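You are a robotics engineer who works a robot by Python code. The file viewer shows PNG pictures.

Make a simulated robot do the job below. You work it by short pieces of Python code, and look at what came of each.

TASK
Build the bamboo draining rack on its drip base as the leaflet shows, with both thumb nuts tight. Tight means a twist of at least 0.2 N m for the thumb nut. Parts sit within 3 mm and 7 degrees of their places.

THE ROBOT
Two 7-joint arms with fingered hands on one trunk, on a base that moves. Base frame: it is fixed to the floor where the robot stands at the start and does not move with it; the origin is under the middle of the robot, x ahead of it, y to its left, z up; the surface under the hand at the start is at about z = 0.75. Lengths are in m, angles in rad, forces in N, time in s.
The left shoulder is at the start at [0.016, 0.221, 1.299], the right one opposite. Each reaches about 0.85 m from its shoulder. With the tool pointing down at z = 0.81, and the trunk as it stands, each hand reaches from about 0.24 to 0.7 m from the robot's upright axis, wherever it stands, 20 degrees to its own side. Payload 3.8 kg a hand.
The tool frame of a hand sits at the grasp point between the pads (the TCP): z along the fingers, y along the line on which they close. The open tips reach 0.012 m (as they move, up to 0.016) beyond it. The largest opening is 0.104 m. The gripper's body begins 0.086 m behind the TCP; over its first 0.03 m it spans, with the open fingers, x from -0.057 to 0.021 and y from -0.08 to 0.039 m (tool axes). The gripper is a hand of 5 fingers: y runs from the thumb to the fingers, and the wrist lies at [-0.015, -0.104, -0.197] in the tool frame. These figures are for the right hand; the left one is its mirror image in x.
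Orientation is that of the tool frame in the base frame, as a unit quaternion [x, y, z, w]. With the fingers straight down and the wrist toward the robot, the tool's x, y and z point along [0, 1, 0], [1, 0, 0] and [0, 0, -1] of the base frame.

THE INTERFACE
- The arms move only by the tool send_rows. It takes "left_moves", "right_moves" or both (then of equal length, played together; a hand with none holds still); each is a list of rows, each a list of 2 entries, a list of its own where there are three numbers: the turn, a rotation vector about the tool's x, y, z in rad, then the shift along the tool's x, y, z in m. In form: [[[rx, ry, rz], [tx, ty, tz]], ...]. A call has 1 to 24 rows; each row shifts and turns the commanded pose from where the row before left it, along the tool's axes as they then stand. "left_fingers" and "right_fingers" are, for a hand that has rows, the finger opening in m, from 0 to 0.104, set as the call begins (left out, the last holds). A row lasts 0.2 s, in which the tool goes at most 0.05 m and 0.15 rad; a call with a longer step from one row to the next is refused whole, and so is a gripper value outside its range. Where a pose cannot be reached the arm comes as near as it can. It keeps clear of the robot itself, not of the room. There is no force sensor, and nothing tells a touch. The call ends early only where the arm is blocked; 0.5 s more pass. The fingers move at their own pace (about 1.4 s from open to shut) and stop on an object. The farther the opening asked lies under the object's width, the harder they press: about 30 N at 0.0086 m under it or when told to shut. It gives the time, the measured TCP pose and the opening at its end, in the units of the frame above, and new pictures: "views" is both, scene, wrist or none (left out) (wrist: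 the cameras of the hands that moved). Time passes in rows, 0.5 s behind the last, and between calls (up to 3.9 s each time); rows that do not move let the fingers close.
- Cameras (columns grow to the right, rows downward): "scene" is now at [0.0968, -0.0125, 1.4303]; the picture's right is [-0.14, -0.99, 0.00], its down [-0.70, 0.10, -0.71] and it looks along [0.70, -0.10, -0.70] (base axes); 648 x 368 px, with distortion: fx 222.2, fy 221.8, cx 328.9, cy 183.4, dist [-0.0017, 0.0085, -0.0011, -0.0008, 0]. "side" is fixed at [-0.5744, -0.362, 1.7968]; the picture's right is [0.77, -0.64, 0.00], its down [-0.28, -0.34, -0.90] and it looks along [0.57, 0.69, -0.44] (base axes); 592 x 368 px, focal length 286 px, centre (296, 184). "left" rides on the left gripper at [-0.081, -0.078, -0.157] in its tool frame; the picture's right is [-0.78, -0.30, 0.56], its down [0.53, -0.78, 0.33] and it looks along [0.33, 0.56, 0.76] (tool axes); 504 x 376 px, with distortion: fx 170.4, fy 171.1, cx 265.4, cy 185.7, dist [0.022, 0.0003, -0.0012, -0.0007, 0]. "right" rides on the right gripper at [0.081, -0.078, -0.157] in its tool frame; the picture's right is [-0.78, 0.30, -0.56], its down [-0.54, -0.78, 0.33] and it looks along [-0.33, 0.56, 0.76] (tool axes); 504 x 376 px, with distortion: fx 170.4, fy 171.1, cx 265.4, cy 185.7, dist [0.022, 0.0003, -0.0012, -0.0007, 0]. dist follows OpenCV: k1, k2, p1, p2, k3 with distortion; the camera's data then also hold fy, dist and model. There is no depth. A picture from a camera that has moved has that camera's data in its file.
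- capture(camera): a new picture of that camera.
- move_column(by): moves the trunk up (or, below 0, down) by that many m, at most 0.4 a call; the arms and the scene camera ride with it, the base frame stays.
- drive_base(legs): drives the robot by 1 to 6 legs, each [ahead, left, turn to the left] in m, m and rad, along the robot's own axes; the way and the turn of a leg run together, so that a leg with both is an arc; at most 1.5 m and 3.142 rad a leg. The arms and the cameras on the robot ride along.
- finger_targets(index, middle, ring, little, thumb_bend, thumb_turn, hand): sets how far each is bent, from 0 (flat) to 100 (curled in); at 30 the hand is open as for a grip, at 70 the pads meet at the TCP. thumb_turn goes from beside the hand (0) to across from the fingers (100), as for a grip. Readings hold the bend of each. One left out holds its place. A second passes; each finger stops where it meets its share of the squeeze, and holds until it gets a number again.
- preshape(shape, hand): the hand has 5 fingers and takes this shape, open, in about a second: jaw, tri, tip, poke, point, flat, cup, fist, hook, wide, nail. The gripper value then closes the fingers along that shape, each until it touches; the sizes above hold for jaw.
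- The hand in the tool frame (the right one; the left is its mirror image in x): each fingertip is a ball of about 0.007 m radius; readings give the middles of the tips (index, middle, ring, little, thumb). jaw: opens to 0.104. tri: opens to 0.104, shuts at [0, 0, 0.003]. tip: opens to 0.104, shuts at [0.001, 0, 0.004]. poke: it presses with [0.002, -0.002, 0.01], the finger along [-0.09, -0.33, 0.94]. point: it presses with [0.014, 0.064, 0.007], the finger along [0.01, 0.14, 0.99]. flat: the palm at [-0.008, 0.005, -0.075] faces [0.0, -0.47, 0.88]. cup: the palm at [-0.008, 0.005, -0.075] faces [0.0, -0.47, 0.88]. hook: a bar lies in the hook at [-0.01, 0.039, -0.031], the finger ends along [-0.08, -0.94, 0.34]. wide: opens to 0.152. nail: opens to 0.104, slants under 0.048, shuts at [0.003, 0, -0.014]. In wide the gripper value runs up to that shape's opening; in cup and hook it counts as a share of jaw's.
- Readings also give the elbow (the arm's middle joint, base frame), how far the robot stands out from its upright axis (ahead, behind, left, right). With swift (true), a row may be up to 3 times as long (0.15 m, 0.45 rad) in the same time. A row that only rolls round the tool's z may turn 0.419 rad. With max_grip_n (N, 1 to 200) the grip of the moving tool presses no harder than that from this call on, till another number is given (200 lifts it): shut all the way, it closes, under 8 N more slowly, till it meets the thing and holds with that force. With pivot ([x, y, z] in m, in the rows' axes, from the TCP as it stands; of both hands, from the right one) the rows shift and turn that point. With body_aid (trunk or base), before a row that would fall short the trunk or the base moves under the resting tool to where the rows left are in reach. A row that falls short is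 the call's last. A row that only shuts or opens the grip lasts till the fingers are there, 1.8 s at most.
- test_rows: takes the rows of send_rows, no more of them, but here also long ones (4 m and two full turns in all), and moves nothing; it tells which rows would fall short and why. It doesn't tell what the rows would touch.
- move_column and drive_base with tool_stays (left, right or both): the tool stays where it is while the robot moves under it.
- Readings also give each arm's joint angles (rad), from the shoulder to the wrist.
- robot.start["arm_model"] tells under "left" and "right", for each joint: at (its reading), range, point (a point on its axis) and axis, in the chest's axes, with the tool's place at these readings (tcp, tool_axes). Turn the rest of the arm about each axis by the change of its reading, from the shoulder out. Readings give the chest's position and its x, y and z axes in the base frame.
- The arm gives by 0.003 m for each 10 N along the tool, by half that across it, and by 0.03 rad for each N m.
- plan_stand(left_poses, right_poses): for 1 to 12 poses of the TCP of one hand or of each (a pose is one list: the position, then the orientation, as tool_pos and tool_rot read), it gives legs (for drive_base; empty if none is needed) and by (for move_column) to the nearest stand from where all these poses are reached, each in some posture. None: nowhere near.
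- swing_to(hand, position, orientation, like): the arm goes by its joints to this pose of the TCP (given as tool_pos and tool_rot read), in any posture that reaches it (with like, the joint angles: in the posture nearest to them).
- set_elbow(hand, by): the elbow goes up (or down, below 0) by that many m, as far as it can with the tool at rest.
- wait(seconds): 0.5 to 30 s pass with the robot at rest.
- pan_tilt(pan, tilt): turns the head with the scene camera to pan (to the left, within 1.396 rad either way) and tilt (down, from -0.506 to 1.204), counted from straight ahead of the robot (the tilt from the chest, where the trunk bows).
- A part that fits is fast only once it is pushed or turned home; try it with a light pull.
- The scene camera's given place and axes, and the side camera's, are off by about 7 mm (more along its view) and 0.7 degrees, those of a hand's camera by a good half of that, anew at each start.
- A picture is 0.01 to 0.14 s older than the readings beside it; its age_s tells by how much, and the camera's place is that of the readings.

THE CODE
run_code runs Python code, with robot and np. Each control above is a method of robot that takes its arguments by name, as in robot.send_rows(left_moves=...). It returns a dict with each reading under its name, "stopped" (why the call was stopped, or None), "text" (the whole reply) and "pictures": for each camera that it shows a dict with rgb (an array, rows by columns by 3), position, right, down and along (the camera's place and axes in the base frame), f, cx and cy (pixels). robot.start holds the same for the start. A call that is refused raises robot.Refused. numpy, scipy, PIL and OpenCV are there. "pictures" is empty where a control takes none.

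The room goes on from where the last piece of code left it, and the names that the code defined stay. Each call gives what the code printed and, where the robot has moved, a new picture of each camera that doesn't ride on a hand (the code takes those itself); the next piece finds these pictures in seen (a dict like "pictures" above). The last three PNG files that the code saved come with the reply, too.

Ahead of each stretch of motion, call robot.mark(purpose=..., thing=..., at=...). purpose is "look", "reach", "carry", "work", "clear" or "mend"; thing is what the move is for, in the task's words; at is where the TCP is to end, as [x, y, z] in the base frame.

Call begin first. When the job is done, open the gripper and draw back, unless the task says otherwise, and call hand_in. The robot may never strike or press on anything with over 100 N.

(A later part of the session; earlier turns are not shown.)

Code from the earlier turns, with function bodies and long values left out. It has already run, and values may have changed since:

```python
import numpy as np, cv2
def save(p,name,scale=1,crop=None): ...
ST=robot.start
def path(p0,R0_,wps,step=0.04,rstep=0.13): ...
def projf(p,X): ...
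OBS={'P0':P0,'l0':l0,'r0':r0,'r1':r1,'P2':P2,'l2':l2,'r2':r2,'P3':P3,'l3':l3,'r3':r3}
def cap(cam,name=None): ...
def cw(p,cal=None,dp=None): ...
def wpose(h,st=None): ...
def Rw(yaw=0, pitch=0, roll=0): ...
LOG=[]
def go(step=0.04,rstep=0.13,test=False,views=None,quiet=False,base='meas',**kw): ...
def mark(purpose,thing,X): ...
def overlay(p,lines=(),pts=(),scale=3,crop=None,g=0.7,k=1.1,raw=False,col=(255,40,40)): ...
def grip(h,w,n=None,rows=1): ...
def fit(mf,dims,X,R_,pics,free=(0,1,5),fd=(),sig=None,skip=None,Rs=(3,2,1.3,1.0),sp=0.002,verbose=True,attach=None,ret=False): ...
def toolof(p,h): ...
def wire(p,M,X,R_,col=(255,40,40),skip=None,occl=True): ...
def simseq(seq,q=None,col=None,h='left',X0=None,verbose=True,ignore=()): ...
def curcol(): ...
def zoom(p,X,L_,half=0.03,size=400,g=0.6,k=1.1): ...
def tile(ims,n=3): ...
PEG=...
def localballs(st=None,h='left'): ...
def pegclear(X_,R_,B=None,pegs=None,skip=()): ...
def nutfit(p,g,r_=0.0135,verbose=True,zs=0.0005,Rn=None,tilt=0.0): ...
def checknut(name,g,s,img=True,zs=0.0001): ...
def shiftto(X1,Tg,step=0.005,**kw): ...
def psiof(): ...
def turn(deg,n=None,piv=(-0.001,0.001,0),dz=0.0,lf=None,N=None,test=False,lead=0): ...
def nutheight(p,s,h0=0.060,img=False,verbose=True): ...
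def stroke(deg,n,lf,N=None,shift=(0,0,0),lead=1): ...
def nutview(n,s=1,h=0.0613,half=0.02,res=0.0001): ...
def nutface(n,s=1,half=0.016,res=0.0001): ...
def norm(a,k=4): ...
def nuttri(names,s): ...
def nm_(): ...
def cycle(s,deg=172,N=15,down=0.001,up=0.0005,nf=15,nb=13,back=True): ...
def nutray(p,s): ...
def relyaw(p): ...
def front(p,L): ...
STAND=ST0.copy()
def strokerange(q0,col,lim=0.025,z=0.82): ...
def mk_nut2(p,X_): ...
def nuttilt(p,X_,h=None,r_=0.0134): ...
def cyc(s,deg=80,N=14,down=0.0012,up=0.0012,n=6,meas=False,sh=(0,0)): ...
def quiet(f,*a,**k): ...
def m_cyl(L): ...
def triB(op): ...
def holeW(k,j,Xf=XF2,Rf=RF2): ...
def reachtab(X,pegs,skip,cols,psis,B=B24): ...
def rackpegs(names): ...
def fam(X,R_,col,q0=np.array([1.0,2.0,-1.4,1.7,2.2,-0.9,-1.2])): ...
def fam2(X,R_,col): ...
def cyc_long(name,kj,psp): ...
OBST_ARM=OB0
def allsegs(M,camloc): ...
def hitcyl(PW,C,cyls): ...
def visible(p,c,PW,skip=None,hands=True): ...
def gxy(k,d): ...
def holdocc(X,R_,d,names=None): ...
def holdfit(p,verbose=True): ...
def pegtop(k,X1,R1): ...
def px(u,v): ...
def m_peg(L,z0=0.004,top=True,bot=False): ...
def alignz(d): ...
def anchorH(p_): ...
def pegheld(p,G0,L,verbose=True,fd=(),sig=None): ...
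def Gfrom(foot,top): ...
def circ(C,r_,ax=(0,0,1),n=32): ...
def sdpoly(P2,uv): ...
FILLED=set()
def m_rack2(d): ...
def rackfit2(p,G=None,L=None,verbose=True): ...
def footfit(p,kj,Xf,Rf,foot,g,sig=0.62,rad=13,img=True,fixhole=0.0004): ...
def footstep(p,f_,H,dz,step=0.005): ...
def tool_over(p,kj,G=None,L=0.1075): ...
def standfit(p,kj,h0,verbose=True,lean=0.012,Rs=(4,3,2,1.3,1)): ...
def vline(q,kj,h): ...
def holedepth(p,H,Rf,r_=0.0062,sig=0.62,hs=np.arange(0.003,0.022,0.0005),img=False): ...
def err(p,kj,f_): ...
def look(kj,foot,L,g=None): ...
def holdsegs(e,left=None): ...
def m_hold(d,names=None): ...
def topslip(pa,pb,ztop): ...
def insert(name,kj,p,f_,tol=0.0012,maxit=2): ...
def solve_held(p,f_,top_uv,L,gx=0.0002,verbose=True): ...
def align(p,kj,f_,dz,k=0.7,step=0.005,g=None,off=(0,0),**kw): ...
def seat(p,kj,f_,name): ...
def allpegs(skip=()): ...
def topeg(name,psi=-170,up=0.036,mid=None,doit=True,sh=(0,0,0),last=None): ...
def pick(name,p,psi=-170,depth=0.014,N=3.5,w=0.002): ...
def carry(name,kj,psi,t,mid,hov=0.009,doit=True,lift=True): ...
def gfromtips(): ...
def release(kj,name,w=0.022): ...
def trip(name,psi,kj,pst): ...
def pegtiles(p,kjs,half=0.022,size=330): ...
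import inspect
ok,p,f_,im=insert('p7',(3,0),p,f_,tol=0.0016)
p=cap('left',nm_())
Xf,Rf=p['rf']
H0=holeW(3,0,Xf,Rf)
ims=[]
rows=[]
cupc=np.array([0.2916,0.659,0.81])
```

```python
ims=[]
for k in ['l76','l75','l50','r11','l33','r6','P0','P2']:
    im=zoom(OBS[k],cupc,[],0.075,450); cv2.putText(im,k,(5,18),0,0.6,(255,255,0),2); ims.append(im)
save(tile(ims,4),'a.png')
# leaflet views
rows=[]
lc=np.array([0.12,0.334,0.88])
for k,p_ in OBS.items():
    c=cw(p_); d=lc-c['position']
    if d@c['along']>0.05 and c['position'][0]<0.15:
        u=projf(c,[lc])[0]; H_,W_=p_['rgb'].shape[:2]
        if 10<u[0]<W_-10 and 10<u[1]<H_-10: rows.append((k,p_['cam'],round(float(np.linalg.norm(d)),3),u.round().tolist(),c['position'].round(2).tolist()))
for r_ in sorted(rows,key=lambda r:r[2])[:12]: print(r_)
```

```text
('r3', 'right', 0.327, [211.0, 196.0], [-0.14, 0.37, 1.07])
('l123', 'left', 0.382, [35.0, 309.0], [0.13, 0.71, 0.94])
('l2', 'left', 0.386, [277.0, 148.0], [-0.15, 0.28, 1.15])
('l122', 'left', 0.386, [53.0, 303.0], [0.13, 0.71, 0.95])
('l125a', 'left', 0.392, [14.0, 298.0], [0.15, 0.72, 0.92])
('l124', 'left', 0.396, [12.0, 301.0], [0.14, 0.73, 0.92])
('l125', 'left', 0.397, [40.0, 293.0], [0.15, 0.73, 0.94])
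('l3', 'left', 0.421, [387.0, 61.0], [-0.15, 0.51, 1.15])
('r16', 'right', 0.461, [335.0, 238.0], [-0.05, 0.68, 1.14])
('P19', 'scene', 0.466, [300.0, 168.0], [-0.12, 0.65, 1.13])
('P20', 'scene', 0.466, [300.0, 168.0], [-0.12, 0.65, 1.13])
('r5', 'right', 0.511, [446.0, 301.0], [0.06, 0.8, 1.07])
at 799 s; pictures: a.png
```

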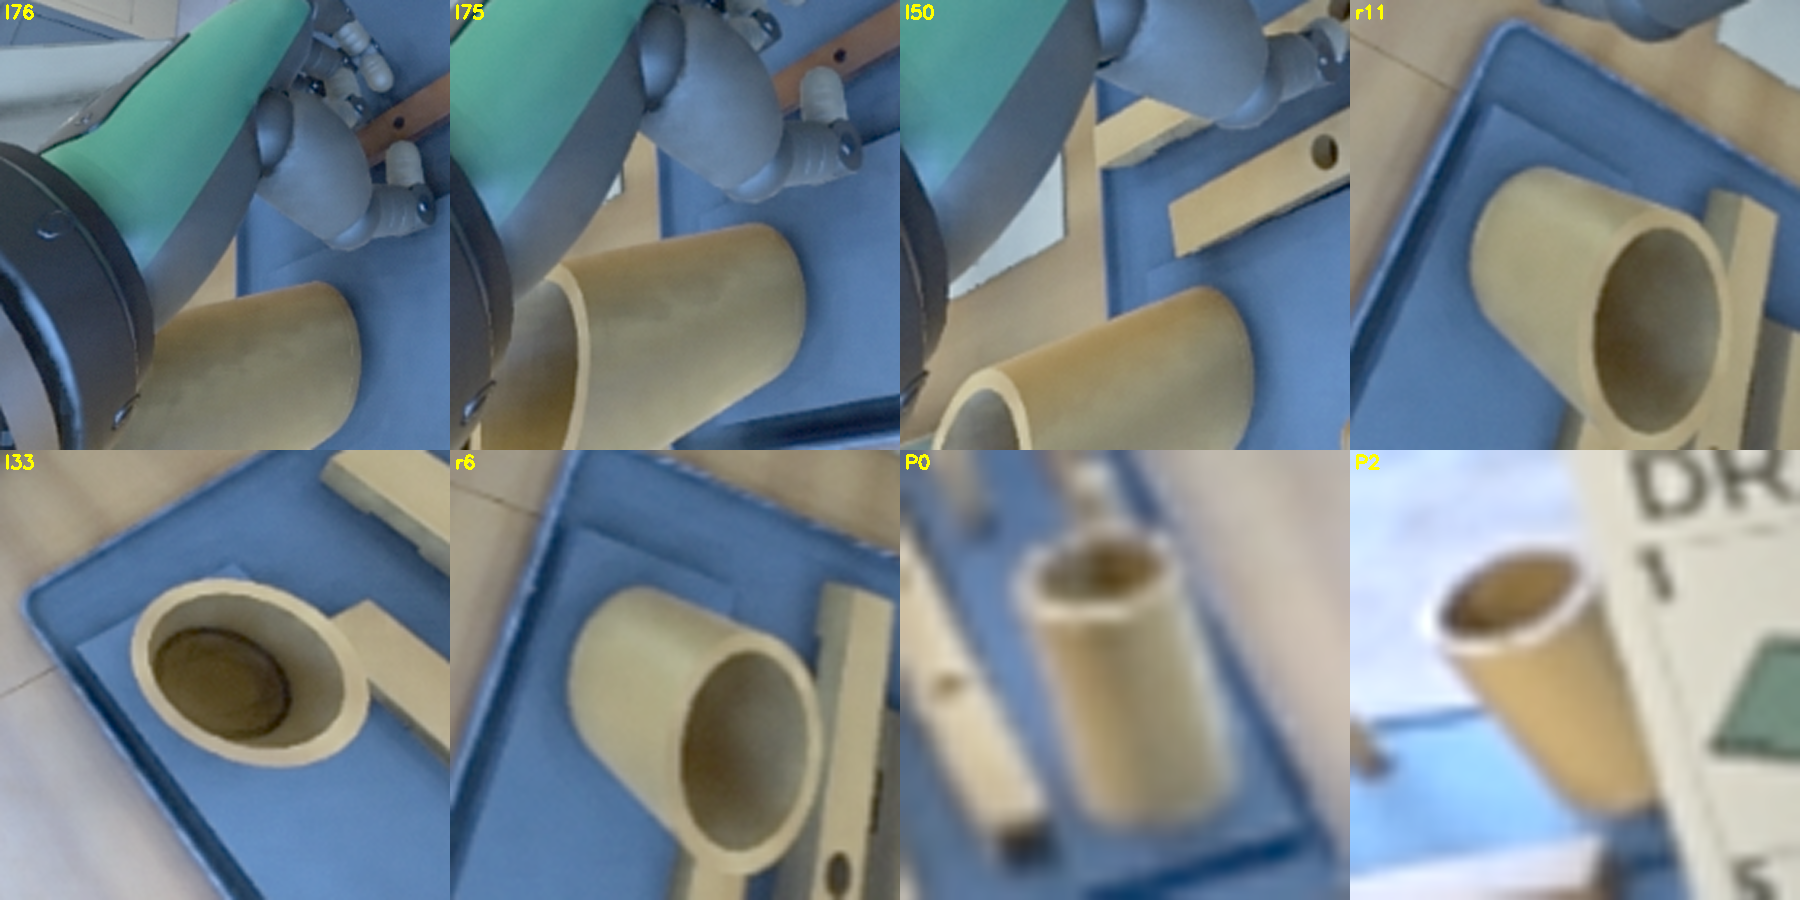

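```python
save(overlay(OBS['r3'],[],[],6,(90,70,340,330),0.7,1.1),'a.png')
save(overlay(OBS['l2'],[],[],8,(180,50,380,250),0.7,1.1),'b.png')
```

```text
at 799 s; pictures: a.png, b.png
```

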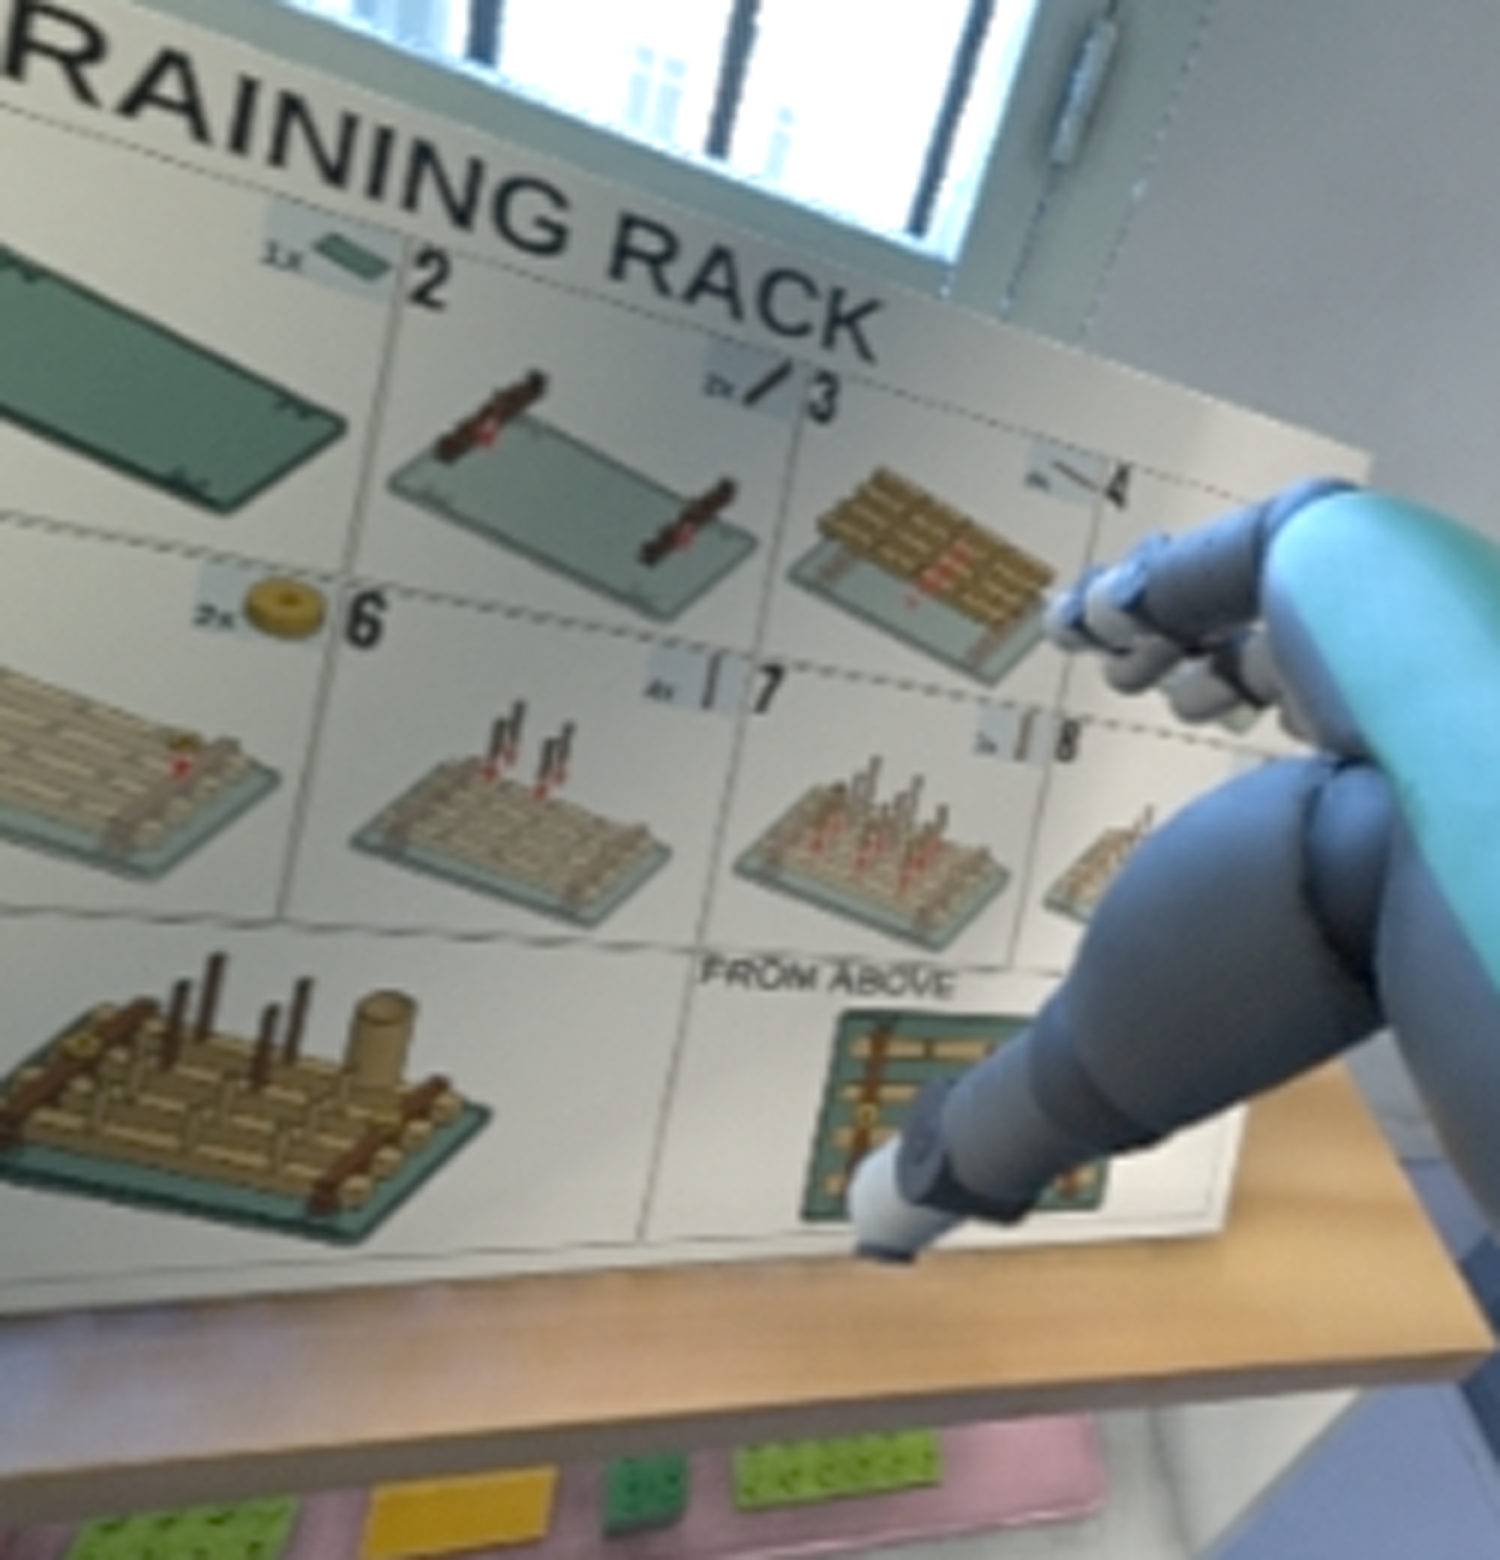

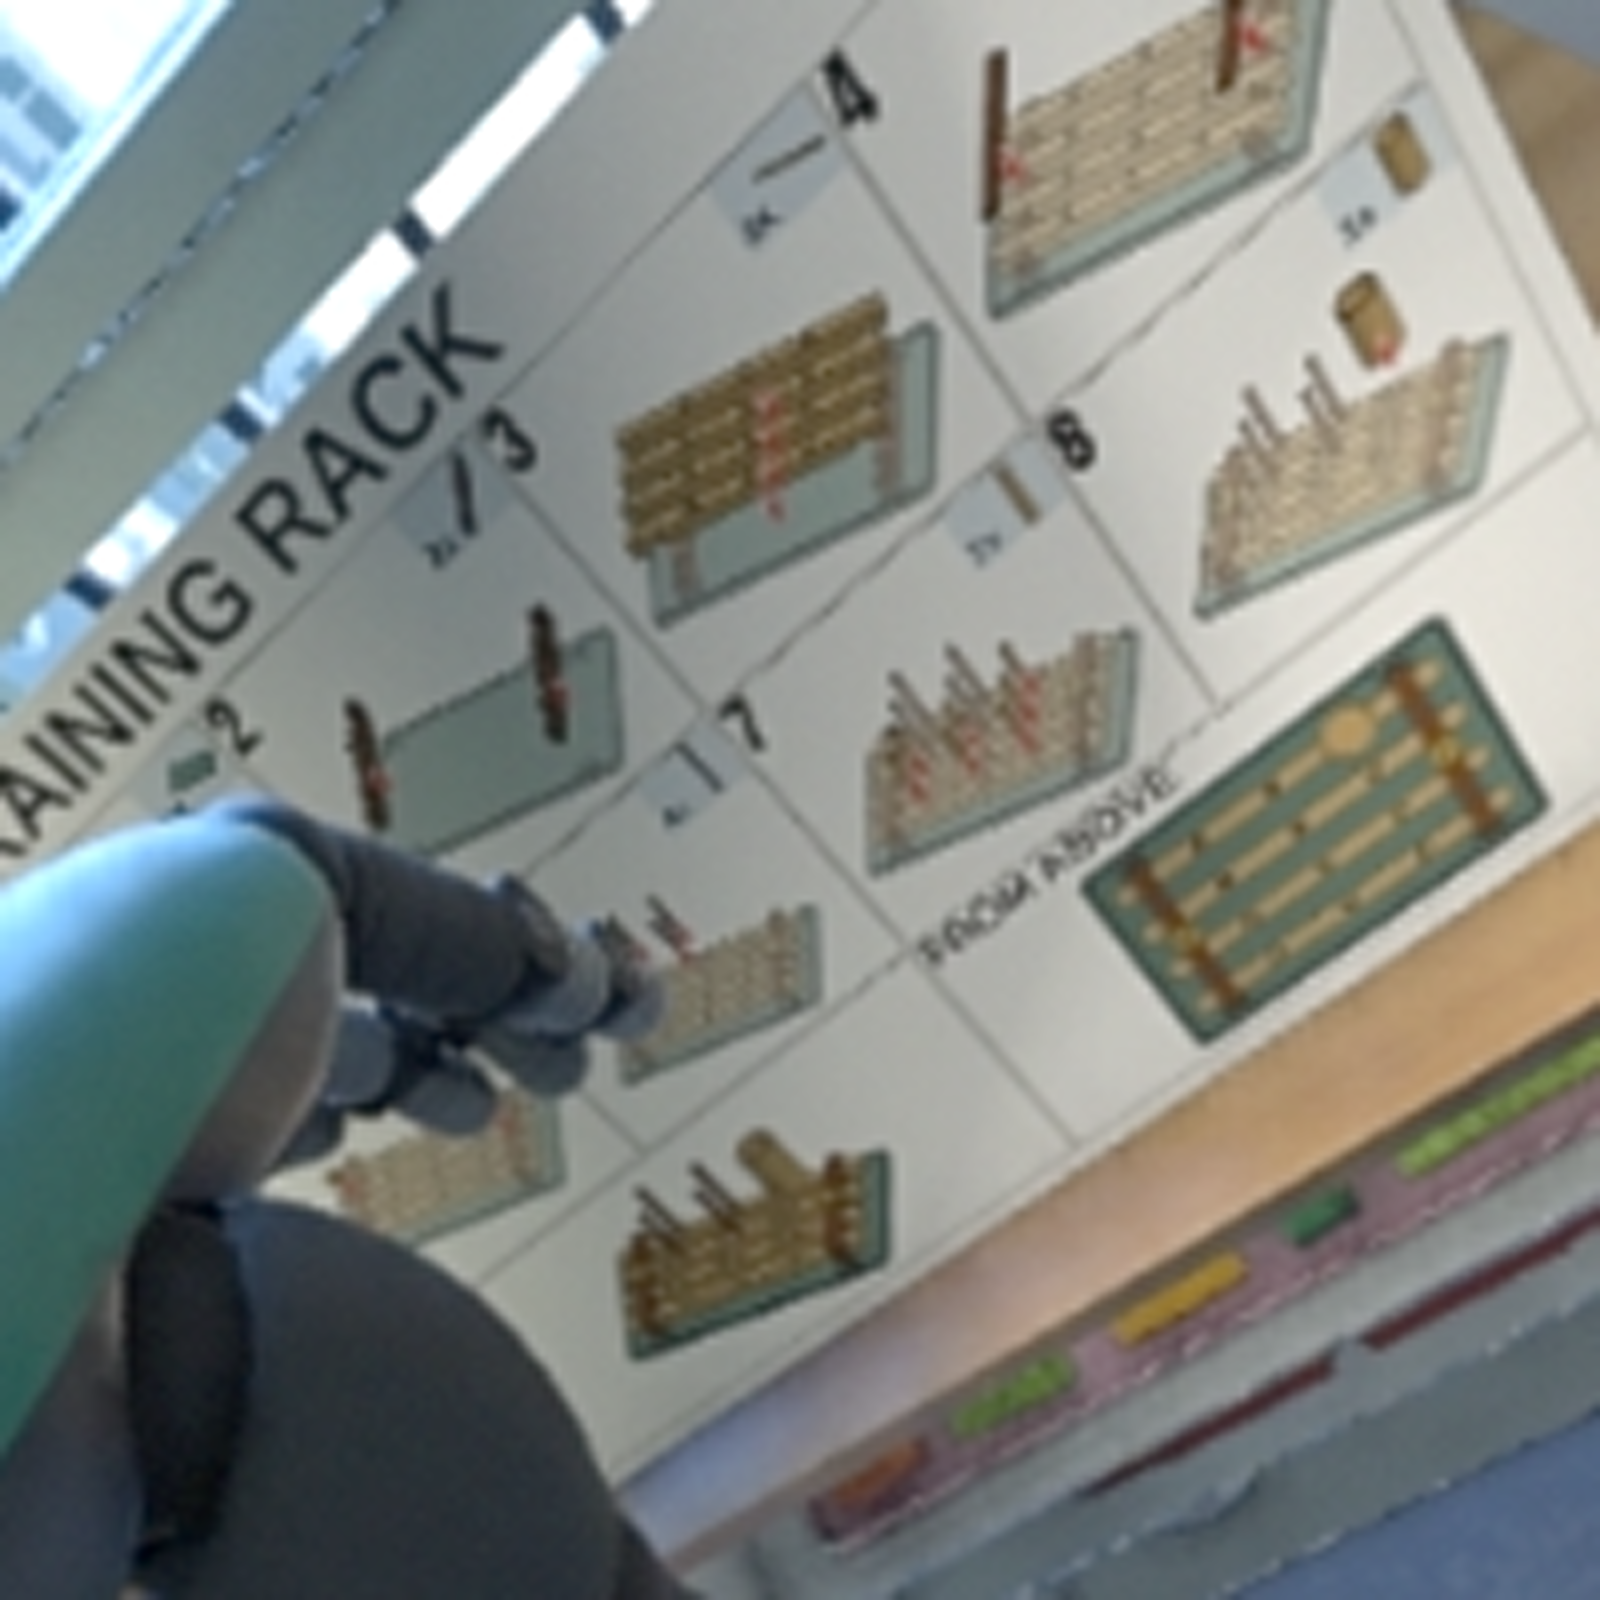

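```python
def m_cup(d):
    # origin at the rim's middle, z up; d: outer r, inner r, height
    r,ri,h=d[:3]; a=np.linspace(0,2*np.pi,37)
    def ring(r_,z): P_=np.c_[r_*np.cos(a),r_*np.sin(a),np.full(37,z)]; return np.stack([P_[:-1],P_[1:]],1)
    return dict(segs=np.vstack([ring(r,0),ring(ri,0)]),boxes=[],cyl=[((0,0),r,-h+0.002,-0.002)],arcs=[((0,0),r,-h,1,62)])
DC=np.array([0.0235,0.0195,0.09]); XC=np.array([0.2916,0.6592,0.857]); I3=np.eye(3)
pp=[OBS[k] for k in ['l75','l50','l33']]
for p_ in pp: p_['cyls']=None
X1,R1,d=fit(m_cup,DC,XC,I3,pp,free=(0,1,2),fd=(0,1,2),skip='cup',Rs=(3,2,1.5,1.0))
print(X1,d)
save(np.hstack([zoom(p_,cupc,wire(p_,m_cup(d),X1,R1,skip='cup'),0.08,600) for p_ in pp]),'a.png')
```

```text
fit d [ 0.5 -1.2  0.5  0.   0.   0. ] dims [25.3 20.9 86.8] sd [0.  0.1 0.1 0.  0.1 0.2] n/med [(103, 0.19), (97, 0.46), (208, 0.14)]
[0.2921 0.658  0.8575] [0.0253 0.0209 0.0868]
at 799 s; pictures: a.png
```

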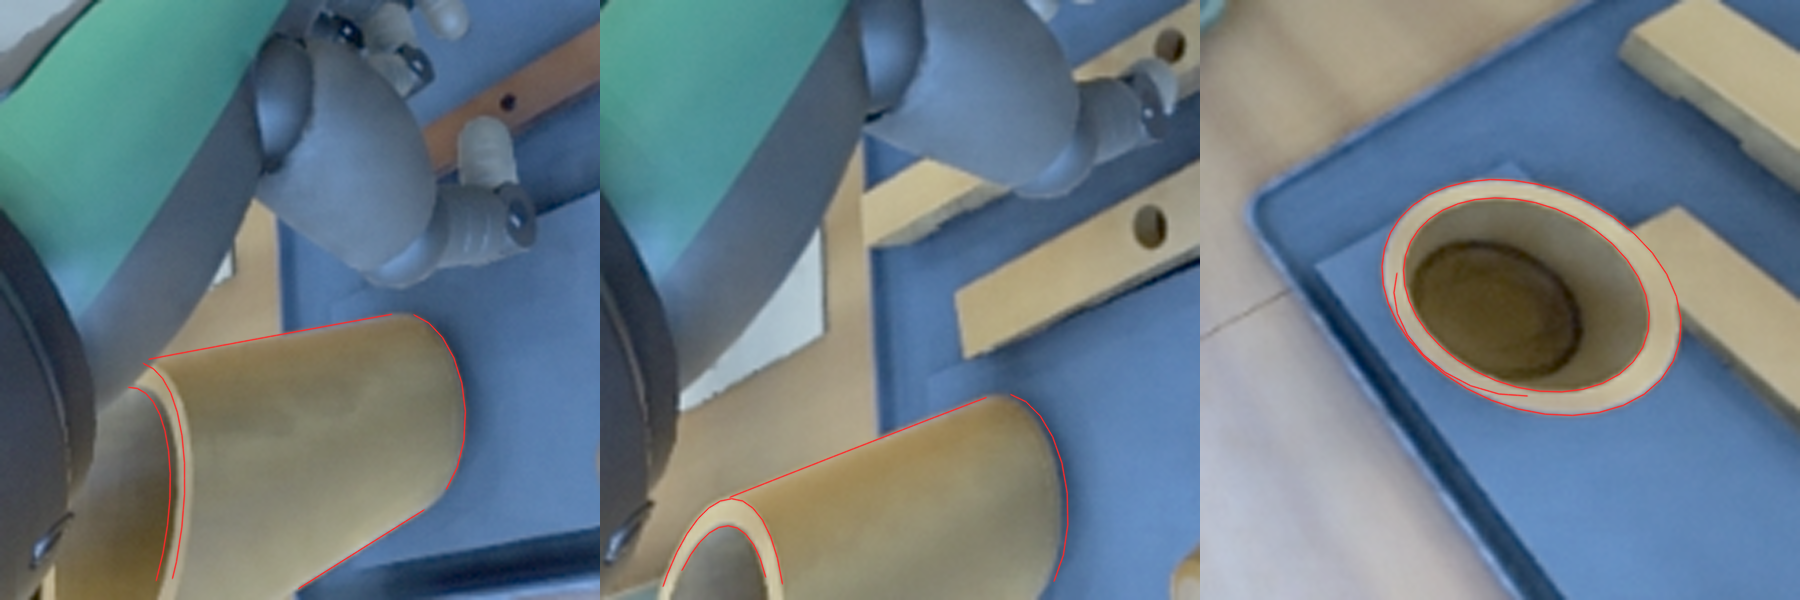

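```python
DC=np.array([0.0251,0.0210,0.087]); XC=np.array([0.2921,0.6583,0.8575])
OB0=dict(OBST_ARM); OBST_ARM.clear()
Xc,Rc_=wpose('left'); h=holeW(1,-1); print(h, STAND, curcol())
for psi in (-100,-115,-130,-145,-160,-175):
    T=XC+[0,0,-0.017]
    wp=[(Xc+[0,0,0.04],Rc_),((0.358,0.44,0.89),Rw(-137)),((0.335,0.57,0.895),Rw((psi-137)/2)),(T+[0,0,0.045],Rw(psi)),(T,Rw(psi))]
    q,w,e=simseq(wp,verbose=False); print(psi,q.round(2),'%.3f %s'%w,'%.4f'%e)
    for pf in (-55,-65,-75):
        Tf=h+[0,0,0.0902-0.017]
        wp2=[(T+[0,0,0.03],Rw(psi)),((0.33,0.56,0.935),Rw(psi*0.75+pf*0.25)),((0.355,0.42,0.95),Rw(psi*0.45+pf*0.55)),((0.385,0.29,0.955),Rw(psi*0.15+pf*0.85)),(Tf+[0,0,0.075],Rw(pf)),(Tf,Rw(pf))]
        q2,w,e=simseq(wp2,q=q,X0=(T,Rw(psi)),verbose=False); print('     ',pf,q2.round(2),'%.3f %s'%w,'%.4f'%e)
print(robot.start['arm_model']['left']['joints'] if 'joints' in robot.start['arm_model']['left'] else robot.start['arm_model']['left'])
```

```text
[0.4701 0.2588 0.7951] [ -0.1701   0.8888 -89.7381] -0.17
-100 [ 1.06  2.49 -1.64  2.36  2.38 -0.32 -1.01] 0.075 wrist-window 0.0131
      -55 [-1.06  2.37  0.17  0.67  2.62 -0.55  0.14] 0.064 palm-window 0.0069
      -65 [-1.12  2.32  0.32  0.59  2.71 -0.6  -0.19] 0.062 palm-window 0.0069
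      -75 [-1.12  2.28  0.37  0.59  2.83 -0.63 -0.48] 0.061 palm-window 0.0071
-115 [ 1.06  2.43 -1.61  2.26  2.57 -0.5  -1.37] 0.075 wrist-window 0.0002
      -55 [-1.05  2.42  0.03  0.67  2.83 -0.53  0.06] 0.064 palm-window 0.0002
      -65 [-1.11  2.34  0.23  0.59  2.83 -0.59 -0.23] 0.062 palm-window 0.0001
      -75 [-1.12  2.28  0.37  0.59  2.83 -0.63 -0.48] 0.061 palm-window 0.0071
-130 [ 1.04  2.36 -1.56  2.17  2.62 -0.69 -1.6 ] 0.075 wrist-window 0.0001
      -55 [-1.05  2.42  0.03  0.67  2.83 -0.53  0.06] 0.064 palm-window 0.0001
      -65 [-1.11  2.34  0.23  0.59  2.83 -0.59 -0.23] 0.062 palm-window 0.0001
      -75 [-1.12  2.28  0.37  0.59  2.83 -0.63 -0.48] 0.061 palm-window 0.0071
-145 [ 1.02  2.28 -1.51  2.08  2.61 -0.86 -1.77] 0.075 wrist-window 0.0001
      -55 [-1.05  2.42  0.03  0.67  2.83 -0.53  0.06] 0.064 palm-window 0.0001
      -65 [-1.12  2.33  0.26  0.59  2.79 -0.6  -0.21] 0.062 palm-window 0.0002
      -75 [-1.12  2.28  0.37  0.59  2.83 -0.63 -0.48] 0.061 palm-window 0.0071
-160 [ 0.98  2.21 -1.44  2.01  2.57 -1.02 -1.91] 0.075 wrist-window 0.0001
      -55 [-1.06  2.38  0.14  0.67  2.67 -0.54  0.12] 0.064 palm-window 0.0001
      -65 [-1.12  2.32  0.32  0.59  2.71 -0.6  -0.19] 0.062 palm-window 0.0002
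      -75 [-1.12  2.28  0.37  0.59  2.83 -0.63 -0.48] 0.061 palm-window 0.0071
-175 [ 0.94  2.13 -1.36  1.96  2.51 -1.16 -2.04] 0.075 wrist-window 0.0001
      -55 [-1.08  2.33  0.31  0.67  2.45 -0.57  0.2 ] 0.064 palm-window 0.0001
      -65 [-1.12  2.32  0.32  0.59  2.71 -0.6  -0.19] 0.062 palm-window 0.0002
      -75 [ 1.38  0.83 -0.49  0.41  0.97 -1.02 -0.38] 0.047 elbow-leaflet 0.0002
{'at': [-0.15411, 0.18431, -0.34139, 2.50996, -0.12863, -1.68005, 0.35151], 'range': [[-1.15192, 2.96706], [-0.40143, 2.56563], [-2.56563, 2.56563], [0.03491, 2.51327], [-2.86234, 2.86234], [-2.00713, 2.00713], [-3.00197, 3.00197]], 'point': [[0.0398, 0.1521, 0.0003], [0.0398, 0.2211, 0.0003], [0.0266, 0.2372, -0.0849], [0.023, 0.2649, -0.2895], [0.1123, 0.2243, -0.2418], [0.2608, 0.148, -0.094], [0.2949, 0.148, -0.1372]], 'axis': [[0.0, -1.0, 0.0], [0.9882, 0.0, -0.1535], [0.1509, -0.1832, 0.9714], [-0.3574, -0.9263, -0.1192], [-0.666, 0.3422, -0.6629], [-0.2704, -0.9389, -0.2131], [-0.6185, -0.0002, 0.7858]], 'slides': [False, False, False, False, False, False, False], 'tcp': [0.3694, 0.133, -0.289], 'tool_axes': [[-0.0001, 1.0, 0.0002], [0.9998, 0.0001, 0.021], [0.021, 0.0002, -0.9998]]}
at 799 s; pictures: none, as the robot has not moved
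```

```python
psi=-150; T=XC+[0,0,-0.017]
wp=[(Xc+[0,0,0.04],Rc_),((0.358,0.44,0.89),Rw(-137)),((0.335,0.57,0.895),Rw((psi-137)/2)),(T+[0,0,0.045],Rw(psi)),(T,Rw(psi))]
q,w,e=simseq(wp,verbose=True)
for pf,col in ((-65,-0.17),(-70,-0.17),(-75,-0.17)):
    Tf=h+[0,0,0.0902-0.017]
    wp2=[(T+[0,0,0.03],Rw(psi)),((0.335,0.57,0.93),Rw(-143)),((0.358,0.43,0.948),Rw(-122)),((0.372,0.30,0.95),Rw(-100)),((0.41,0.262,0.95),Rw(-85)),(Tf+[0,0,0.07],Rw(pf)),(Tf,Rw(pf))]
    print(pf); q2,w,e=simseq(wp2,q=q,X0=(T,Rw(psi)),verbose=True)
for L_ in LOG[-3:]: print(L_[:600])
```

```text
[0.374 0.334 0.869] err 0.0000 clear 0.075 wrist-window q [ 1.27  1.08 -0.84  0.73  1.82 -1.42 -1.29] elbow [0.299 0.679 1.065]
  [0.358 0.44  0.89 ] err 0.0001 clear 0.078 wrist-window q [ 0.86  1.63 -0.83  1.4   2.25 -1.15 -1.21] elbow [0.344 0.811 1.129]
  [0.335 0.57  0.895] err 0.0000 clear 0.078 wrist-handle q [ 0.92  2.1  -1.18  1.81  2.6  -1.03 -1.56] elbow [0.317 0.904 1.217]
  [0.292 0.658 0.886] err 0.0000 clear 0.080 wrist-handle q [ 1.01  2.34 -1.38  2.09  2.62 -1.01 -1.76] elbow [0.28  0.961 1.246]
  [0.292 0.658 0.84 ] err 0.0000 clear 0.116 wrist-handle q [ 1.01  2.26 -1.48  2.06  2.6  -0.92 -1.82] elbow [0.295 0.947 1.23 ]
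-65
  [0.292 0.658 0.87 ] err 0.0000 clear 0.112 wrist-handle q [ 1.01  2.32 -1.42  2.08  2.61 -0.98 -1.78] elbow [0.285 0.957 1.241]
  [0.335 0.57  0.93 ] err 0.0000 clear 0.071 wrist-handle q [ 0.92  2.14 -1.11  1.81  2.62 -1.09 -1.51] elbow [0.311 0.912 1.229]
  [0.358 0.43  0.948] err 0.0002 clear 0.080 wrist-handle q [ 0.59  1.8  -0.55  1.52  2.29 -1.01 -0.91] elbow [0.339 0.827 1.176]
  [0.372 0.3   0.95 ] err 0.0001 clear 0.111 fore-handle q [ 1.07  1.09 -0.39  1.13  1.29 -1.32 -0.4 ] elbow [0.306 0.699 1.05 ]
  [0.41  0.262 0.95 ] err 0.0001 clear 0.083 elbow-leaflet q [ 1.29  0.96 -0.48  0.86  1.06 -1.26 -0.27] elbow [0.283 0.657 1.063]
  [0.47  0.259 0.938] err 0.0001 clear 0.063 palm-window q [ 1.41  0.9  -0.55  0.62  0.85 -1.16 -0.04] elbow [0.271 0.637 1.08 ]
  [0.47  0.259 0.868] err 0.0001 clear 0.059 elbow-leaflet q [ 1.28  0.88 -0.53  0.59  0.89 -1.02 -0.05] elbow [0.267 0.64  1.054]
-70
  [0.292 0.658 0.87 ] err 0.0000 clear 0.112 wrist-handle q [ 1.01  2.32 -1.42  2.08  2.61 -0.98 -1.78] elbow [0.285 0.957 1.241]
  [0.335 0.57  0.93 ] err 0.0000 clear 0.071 wrist-handle q [ 0.92  2.14 -1.11  1.81  2.62 -1.09 -1.51] elbow [0.311 0.912 1.229]
  [0.358 0.43  0.948] err 0.0002 clear 0.080 wrist-handle q [ 0.59  1.8  -0.55  1.52  2.29 -1.01 -0.91] elbow [0.339 0.827 1.176]
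  [0.372 0.3   0.95 ] err 0.0001 clear 0.111 fore-handle q [ 1.07  1.09 -0.39  1.13  1.29 -1.32 -0.4 ] elbow [0.306 0.699 1.05 ]
  [0.41  0.262 0.95 ] err 0.0001 clear 0.083 elbow-leaflet q [ 1.29  0.96 -0.48  0.86  1.06 -1.26 -0.27] elbow [0.283 0.657 1.063]
  [0.47  0.259 0.938] err 0.0001 clear 0.062 palm-window q [ 1.45  0.88 -0.54  0.56  0.89 -1.15 -0.19] elbow [0.268 0.633 1.086]
  [0.47  0.259 0.868] err 0.0001 clear 0.054 elbow-leaflet q [ 1.32  0.86 -0.52  0.52  0.94 -1.02 -0.21] elbow [0.264 0.635 1.059]
-75
  [0.292 0.658 0.87 ] err 0.0000 clear 0.112 wrist-handle q [ 1.01  2.32 -1.42  2.08  2.61 -0.98 -1.78] elbow [0.285 0.957 1.241]
  [0.335 0.57  0.93 ] err 0.0000 clear 0.071 wrist-handle q [ 0.92  2.14 -1.11  1.81  2.62 -1.09 -1.51] elbow [0.311 0.912 1.229]
  [0.358 0.43  0.948] err 0.0002 clear 0.080 wrist-handle q [ 0.59  1.8  -0.55  1.52  2.29 -1.01 -0.91] elbow [0.339 0.827 1.176]
  [0.372 0.3   0.95 ] err 0.0001 clear 0.111 fore-handle q [ 1.07  1.09 -0.39  1.13  1.29 -1.32 -0.4 ] elbow [0.306 0.699 1.05 ]
  [0.41  0.262 0.95 ] err 0.0001 clear 0.083 elbow-leaflet q [ 1.29  0.96 -0.48  0.86  1.06 -1.26 -0.27] elbow [0.283 0.657 1.063]
  [0.47  0.259 0.938] err 0.0002 clear 0.062 palm-window q [ 1.5   0.86 -0.53  0.46  0.93 -1.15 -0.34] elbow [0.264 0.627 1.095]
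  [0.47  0.259 0.868] err 0.0002 clear 0.048 elbow-leaflet q [ 1.38  0.83 -0.5   0.41  0.98 -1.02 -0.38] elbow [0.259 0.626 1.069]
time: 796.1
left_tool_pos: [0.6925, 0.0227, 0.84]
left_tool_rot: [-0.518, 0.855, 0.002, 0.002]
left_grip_width: 0.0028
left_shape: tri
left_bend: [68.0, 67.0, 99.0, 100.0, 69.0, 100.0]
left_fingertips: [[-0.0093, 0.008, 0.0039], [0.009, 0.0104, 0.0043], [0.0249, -0.0057, -0.0625], [0.0353, -0.007, -0.0669], [-0.0003, -0.0099, 0.0033]]
left_joint angles: [1.225, 1.058, -0.843, 0.703, 1.84, -1.375, -1.335]
left_elbow: [0.9906, 0.2105, 1.0521]
right_tool_pos: [0.6665, 0.7541, 0.7124]
right_tool_rot: [0.916, -0.382, 0.093, -0.087]
right_grip_width: 0.0409
right_shape: jaw
right_bend: [55.0, 55.0, 
time: 797.1
left_tool_pos: [0.6931, 0.0213, 0.8307]
left_tool_rot: [-0.518, 0.855, 0.002, 0.001]
left_grip_width: 0.0028
left_shape: tri
left_bend: [69.0, 68.0, 99.0, 100.0, 69.0, 100.0]
left_fingertips: [[-0.0079, 0.0083, 0.0039], [0.009, 0.0104, 0.0043], [0.0249, -0.0057, -0.0625], [0.0353, -0.007, -0.0669], [-0.0003, -0.0099, 0.0033]]
left_joint angles: [1.213, 1.042, -0.84, 0.674, 1.841, -1.365, -1.361]
left_elbow: [0.9887, 0.2107, 1.0513]
right_tool_pos: [0.6667, 0.7544, 0.7124]
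right_tool_rot: [0.916, -0.382, 0.093, -0.087]
right_grip_width: 0.0409
right_shape: jaw
right_bend: [55.0, 55.
time: 798.7
left_tool_pos: [0.693, 0.022, 0.8288]
left_tool_rot: [-0.518, 0.856, 0.002, 0.002]
left_grip_width: 0.0187
left_shape: tri
left_bend: [62.0, 62.0, 96.0, 96.0, 63.0, 100.0]
left_fingertips: [[-0.009, 0.0168, 0.0036], [0.0094, 0.0168, 0.0033], [0.0251, -0.0065, -0.0572], [0.0378, -0.0089, -0.0618], [0.0002, -0.0186, 0.0034]]
left_joint angles: [1.213, 1.04, -0.84, 0.674, 1.841, -1.363, -1.361]
left_elbow: [0.9865, 0.2144, 1.0475]
right_tool_pos: [0.6665, 0.7541, 0.7125]
right_tool_rot: [0.916, -0.382, 0.093, -0.087]
right_grip_width: 0.0409
right_shape: jaw
right_bend: [55.0, 55.0, 5
at 799 s; pictures: none, as the robot has not moved
```

```python
PEG['cup']=(XC[:2],0.0255,0.858)
psi=-145; T=XC+[0,0,-0.018]; Xc,Rc_=wpose('left')
w1=[(Xc+[-0.001,0,0.04],Rc_,0.018),((0.360,0.40,0.895),Rw(-137)),((0.352,0.47,0.897),Rw(-138))]
w2=[((0.325,0.585,0.895),Rw(-142)),(T+[0.002,-0.008,0.046],Rw(psi)),(T+[0,0,0.036],Rw(psi),0.02)]
B=localballs(); B7=triB(0.072)
c1=[pegclear(X_,Rr,B,allpegs(((3,0),) if i<3 else ()))[0] for i,(X_,Rr) in enumerate(path(Xc,Rc_,[w[:2] for w in w1],0.018,0.05))]
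c2=[pegclear(X_,Rr,B7,allpegs())[0] for X_,Rr in path(*w1[-1][:2],[w[:2] for w in w2],0.01,0.05)]
print(min(c1),min(c2)); q,w,e=simseq(w1+w2,verbose=False); print(q.round(2),w,e)
if min(c1)[0]>5 and min(c2)[0]>8 and go(left=w1+w2,test=True):
    mark('reach','cup',T); go(left=w1); go(left=w2,lf=0.072,grip=10)
    p=cap('left',nm_()); p['cyls']=None
    X1,R1,d=fit(m_cup,DC,XC,I3,[p],free=(0,1,2),fd=(),skip='cup',Rs=(3,2,1.5,1.0)); print(X1)
    save(overlay(p,wire(p,m_cup(DC),X1,R1,skip='cup'),[],6,(180,130,400,310),0.6,1.1),'a.png')
    print((np.array(ST['left_fingertips'])*1e3).round(1).tolist())
```

```text
(10.4, '(4, 0)', 5) (15.8, 'cup', 60)
[ 1.03  2.35 -1.43  2.11  2.62 -0.94 -1.71] (np.float64(0.07620083294297161), 'wrist-window') 8.697081332223134e-05
TEST 13 rows: ['every row is in reach']
left at [0.3554 0.4724 0.896 ] err mm [ 3.4  2.4 -1. ] rot mrad [-4. -3.  3.] grip 0.0187 elbow [0.342 0.839 1.16 ] q [ 0.88  1.78 -0.94  1.52  2.38 -1.09 -1.29]
left at [0.29   0.6586 0.8727] err mm [-2.1  0.3 -2.8] rot mrad [1. 4. 0.] grip 0.0739 elbow [0.28  0.98  1.215] q [ 1.19  2.34 -1.5   2.11  2.49 -0.99 -1.61]
fit d [ 1.  -0.7  0.4  0.   0.   0. ] dims [25.1 21.  87. ] sd [0.1 0.3 0.5] n/med [(181, 0.17)]
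[0.2931 0.6576 0.8579]
[[-8.8, 42.3, 3.7], [9.5, 42.7, 4.1], [25.6, -6.7, -56.8], [37.8, -8.9, -61.8], [1.2, -44.1, 3.0]]
at 802 s; pictures: scene, side, a.png
```

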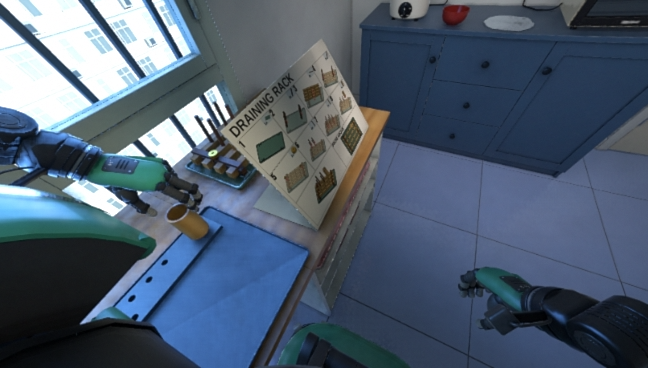

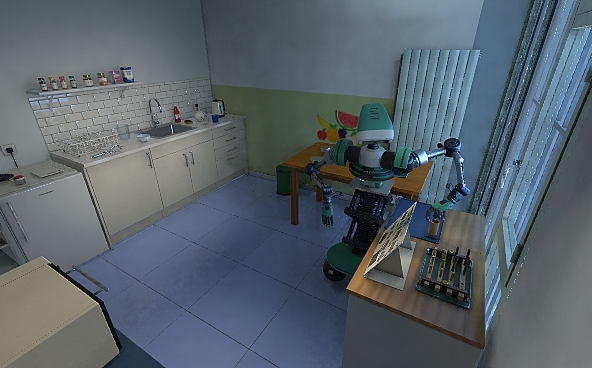

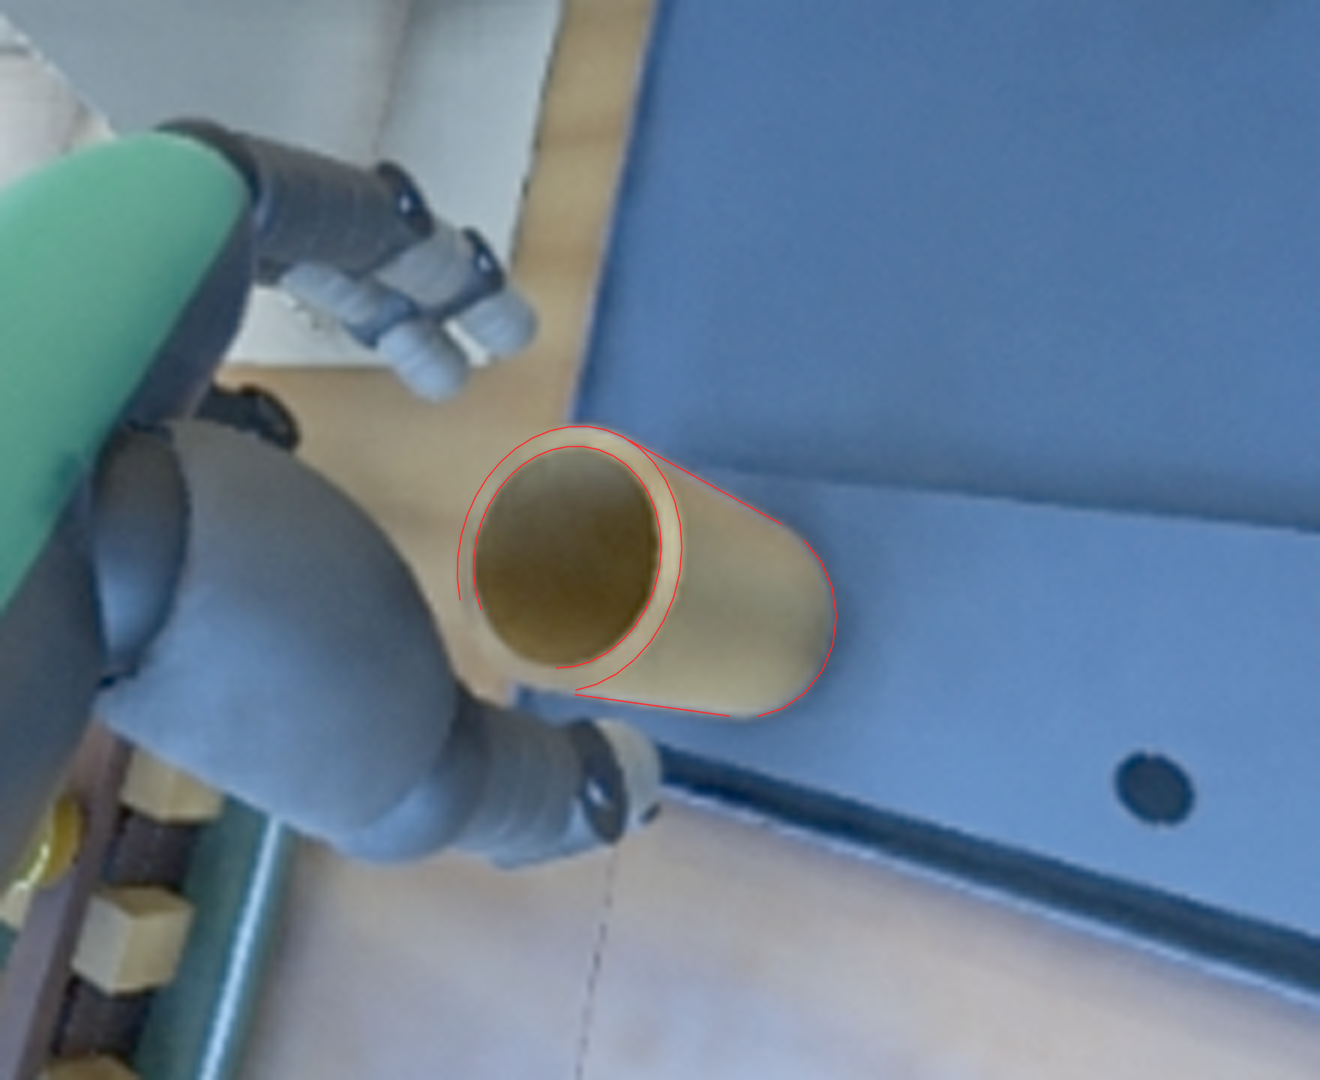

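```python
Xt,Rt=toolof(p,'left'); Xc,Rc_=wpose('left'); Rp=Rw(-145)
Tn=Xc+(X1+[0,0,-0.017]-Xt); print(Tn)
go(left=[(Tn+[0,0,0.02],Rp,0.013),(Tn,Rp,0.011)])
p0=cap('left',nm_()); p0['cyls']=None
XC0,_,_=fit(m_cup,DC,X1,I3,[p0],free=(0,1,2),skip='cup',sig=[.003,.003,.001,.02,.02,.02],Rs=(3,2,1.5,1.0)); Xt,Rt=toolof(p0,'left'); t=Rt.T@(XC0-Xt); print('rim in tool',(t*1e3).round(1))
if np.abs(t[:2]).max()<0.003:
    grip('left',0.036,10); p1=cap('left',nm_())
else: p1=p0
save(np.hstack([overlay(q,wire(q,m_cup(DC),XC0,I3,skip='cup'),[],7,(210,160,340,280),0.6,1.1) for q in (p0,p1)]),'a.png')
```

```text
[0.2917 0.6574 0.8391]
left at [0.2937 0.6551 0.842 ] err mm [ 1.9 -2.3  2.9] rot mrad [-1. -6.  0.] grip 0.0739 elbow [0.289 0.972 1.208] q [ 1.19  2.28 -1.58  2.08  2.46 -0.92 -1.65]
fit d [-1.4  1.2 -2.2  0.   0.   0. ] dims [25.1 21.  87. ] sd [0.1 0.2 0.4] n/med [(180, 0.19)]
rim in tool [ -2.4   0.3 -15.1]
left grip 0.0393 bend [55.0, 57.0, 99.0, 100.0, 53.0, 100.0] tips [[-9.2, 25.4, 4.0], [9.7, 25.7, 3.7], [25.5, -6.9, -61.2], [35.9, -7.3, -67.0], [0.1, -30.9, 3.2]]
at 805 s; pictures: scene, side, a.png
```

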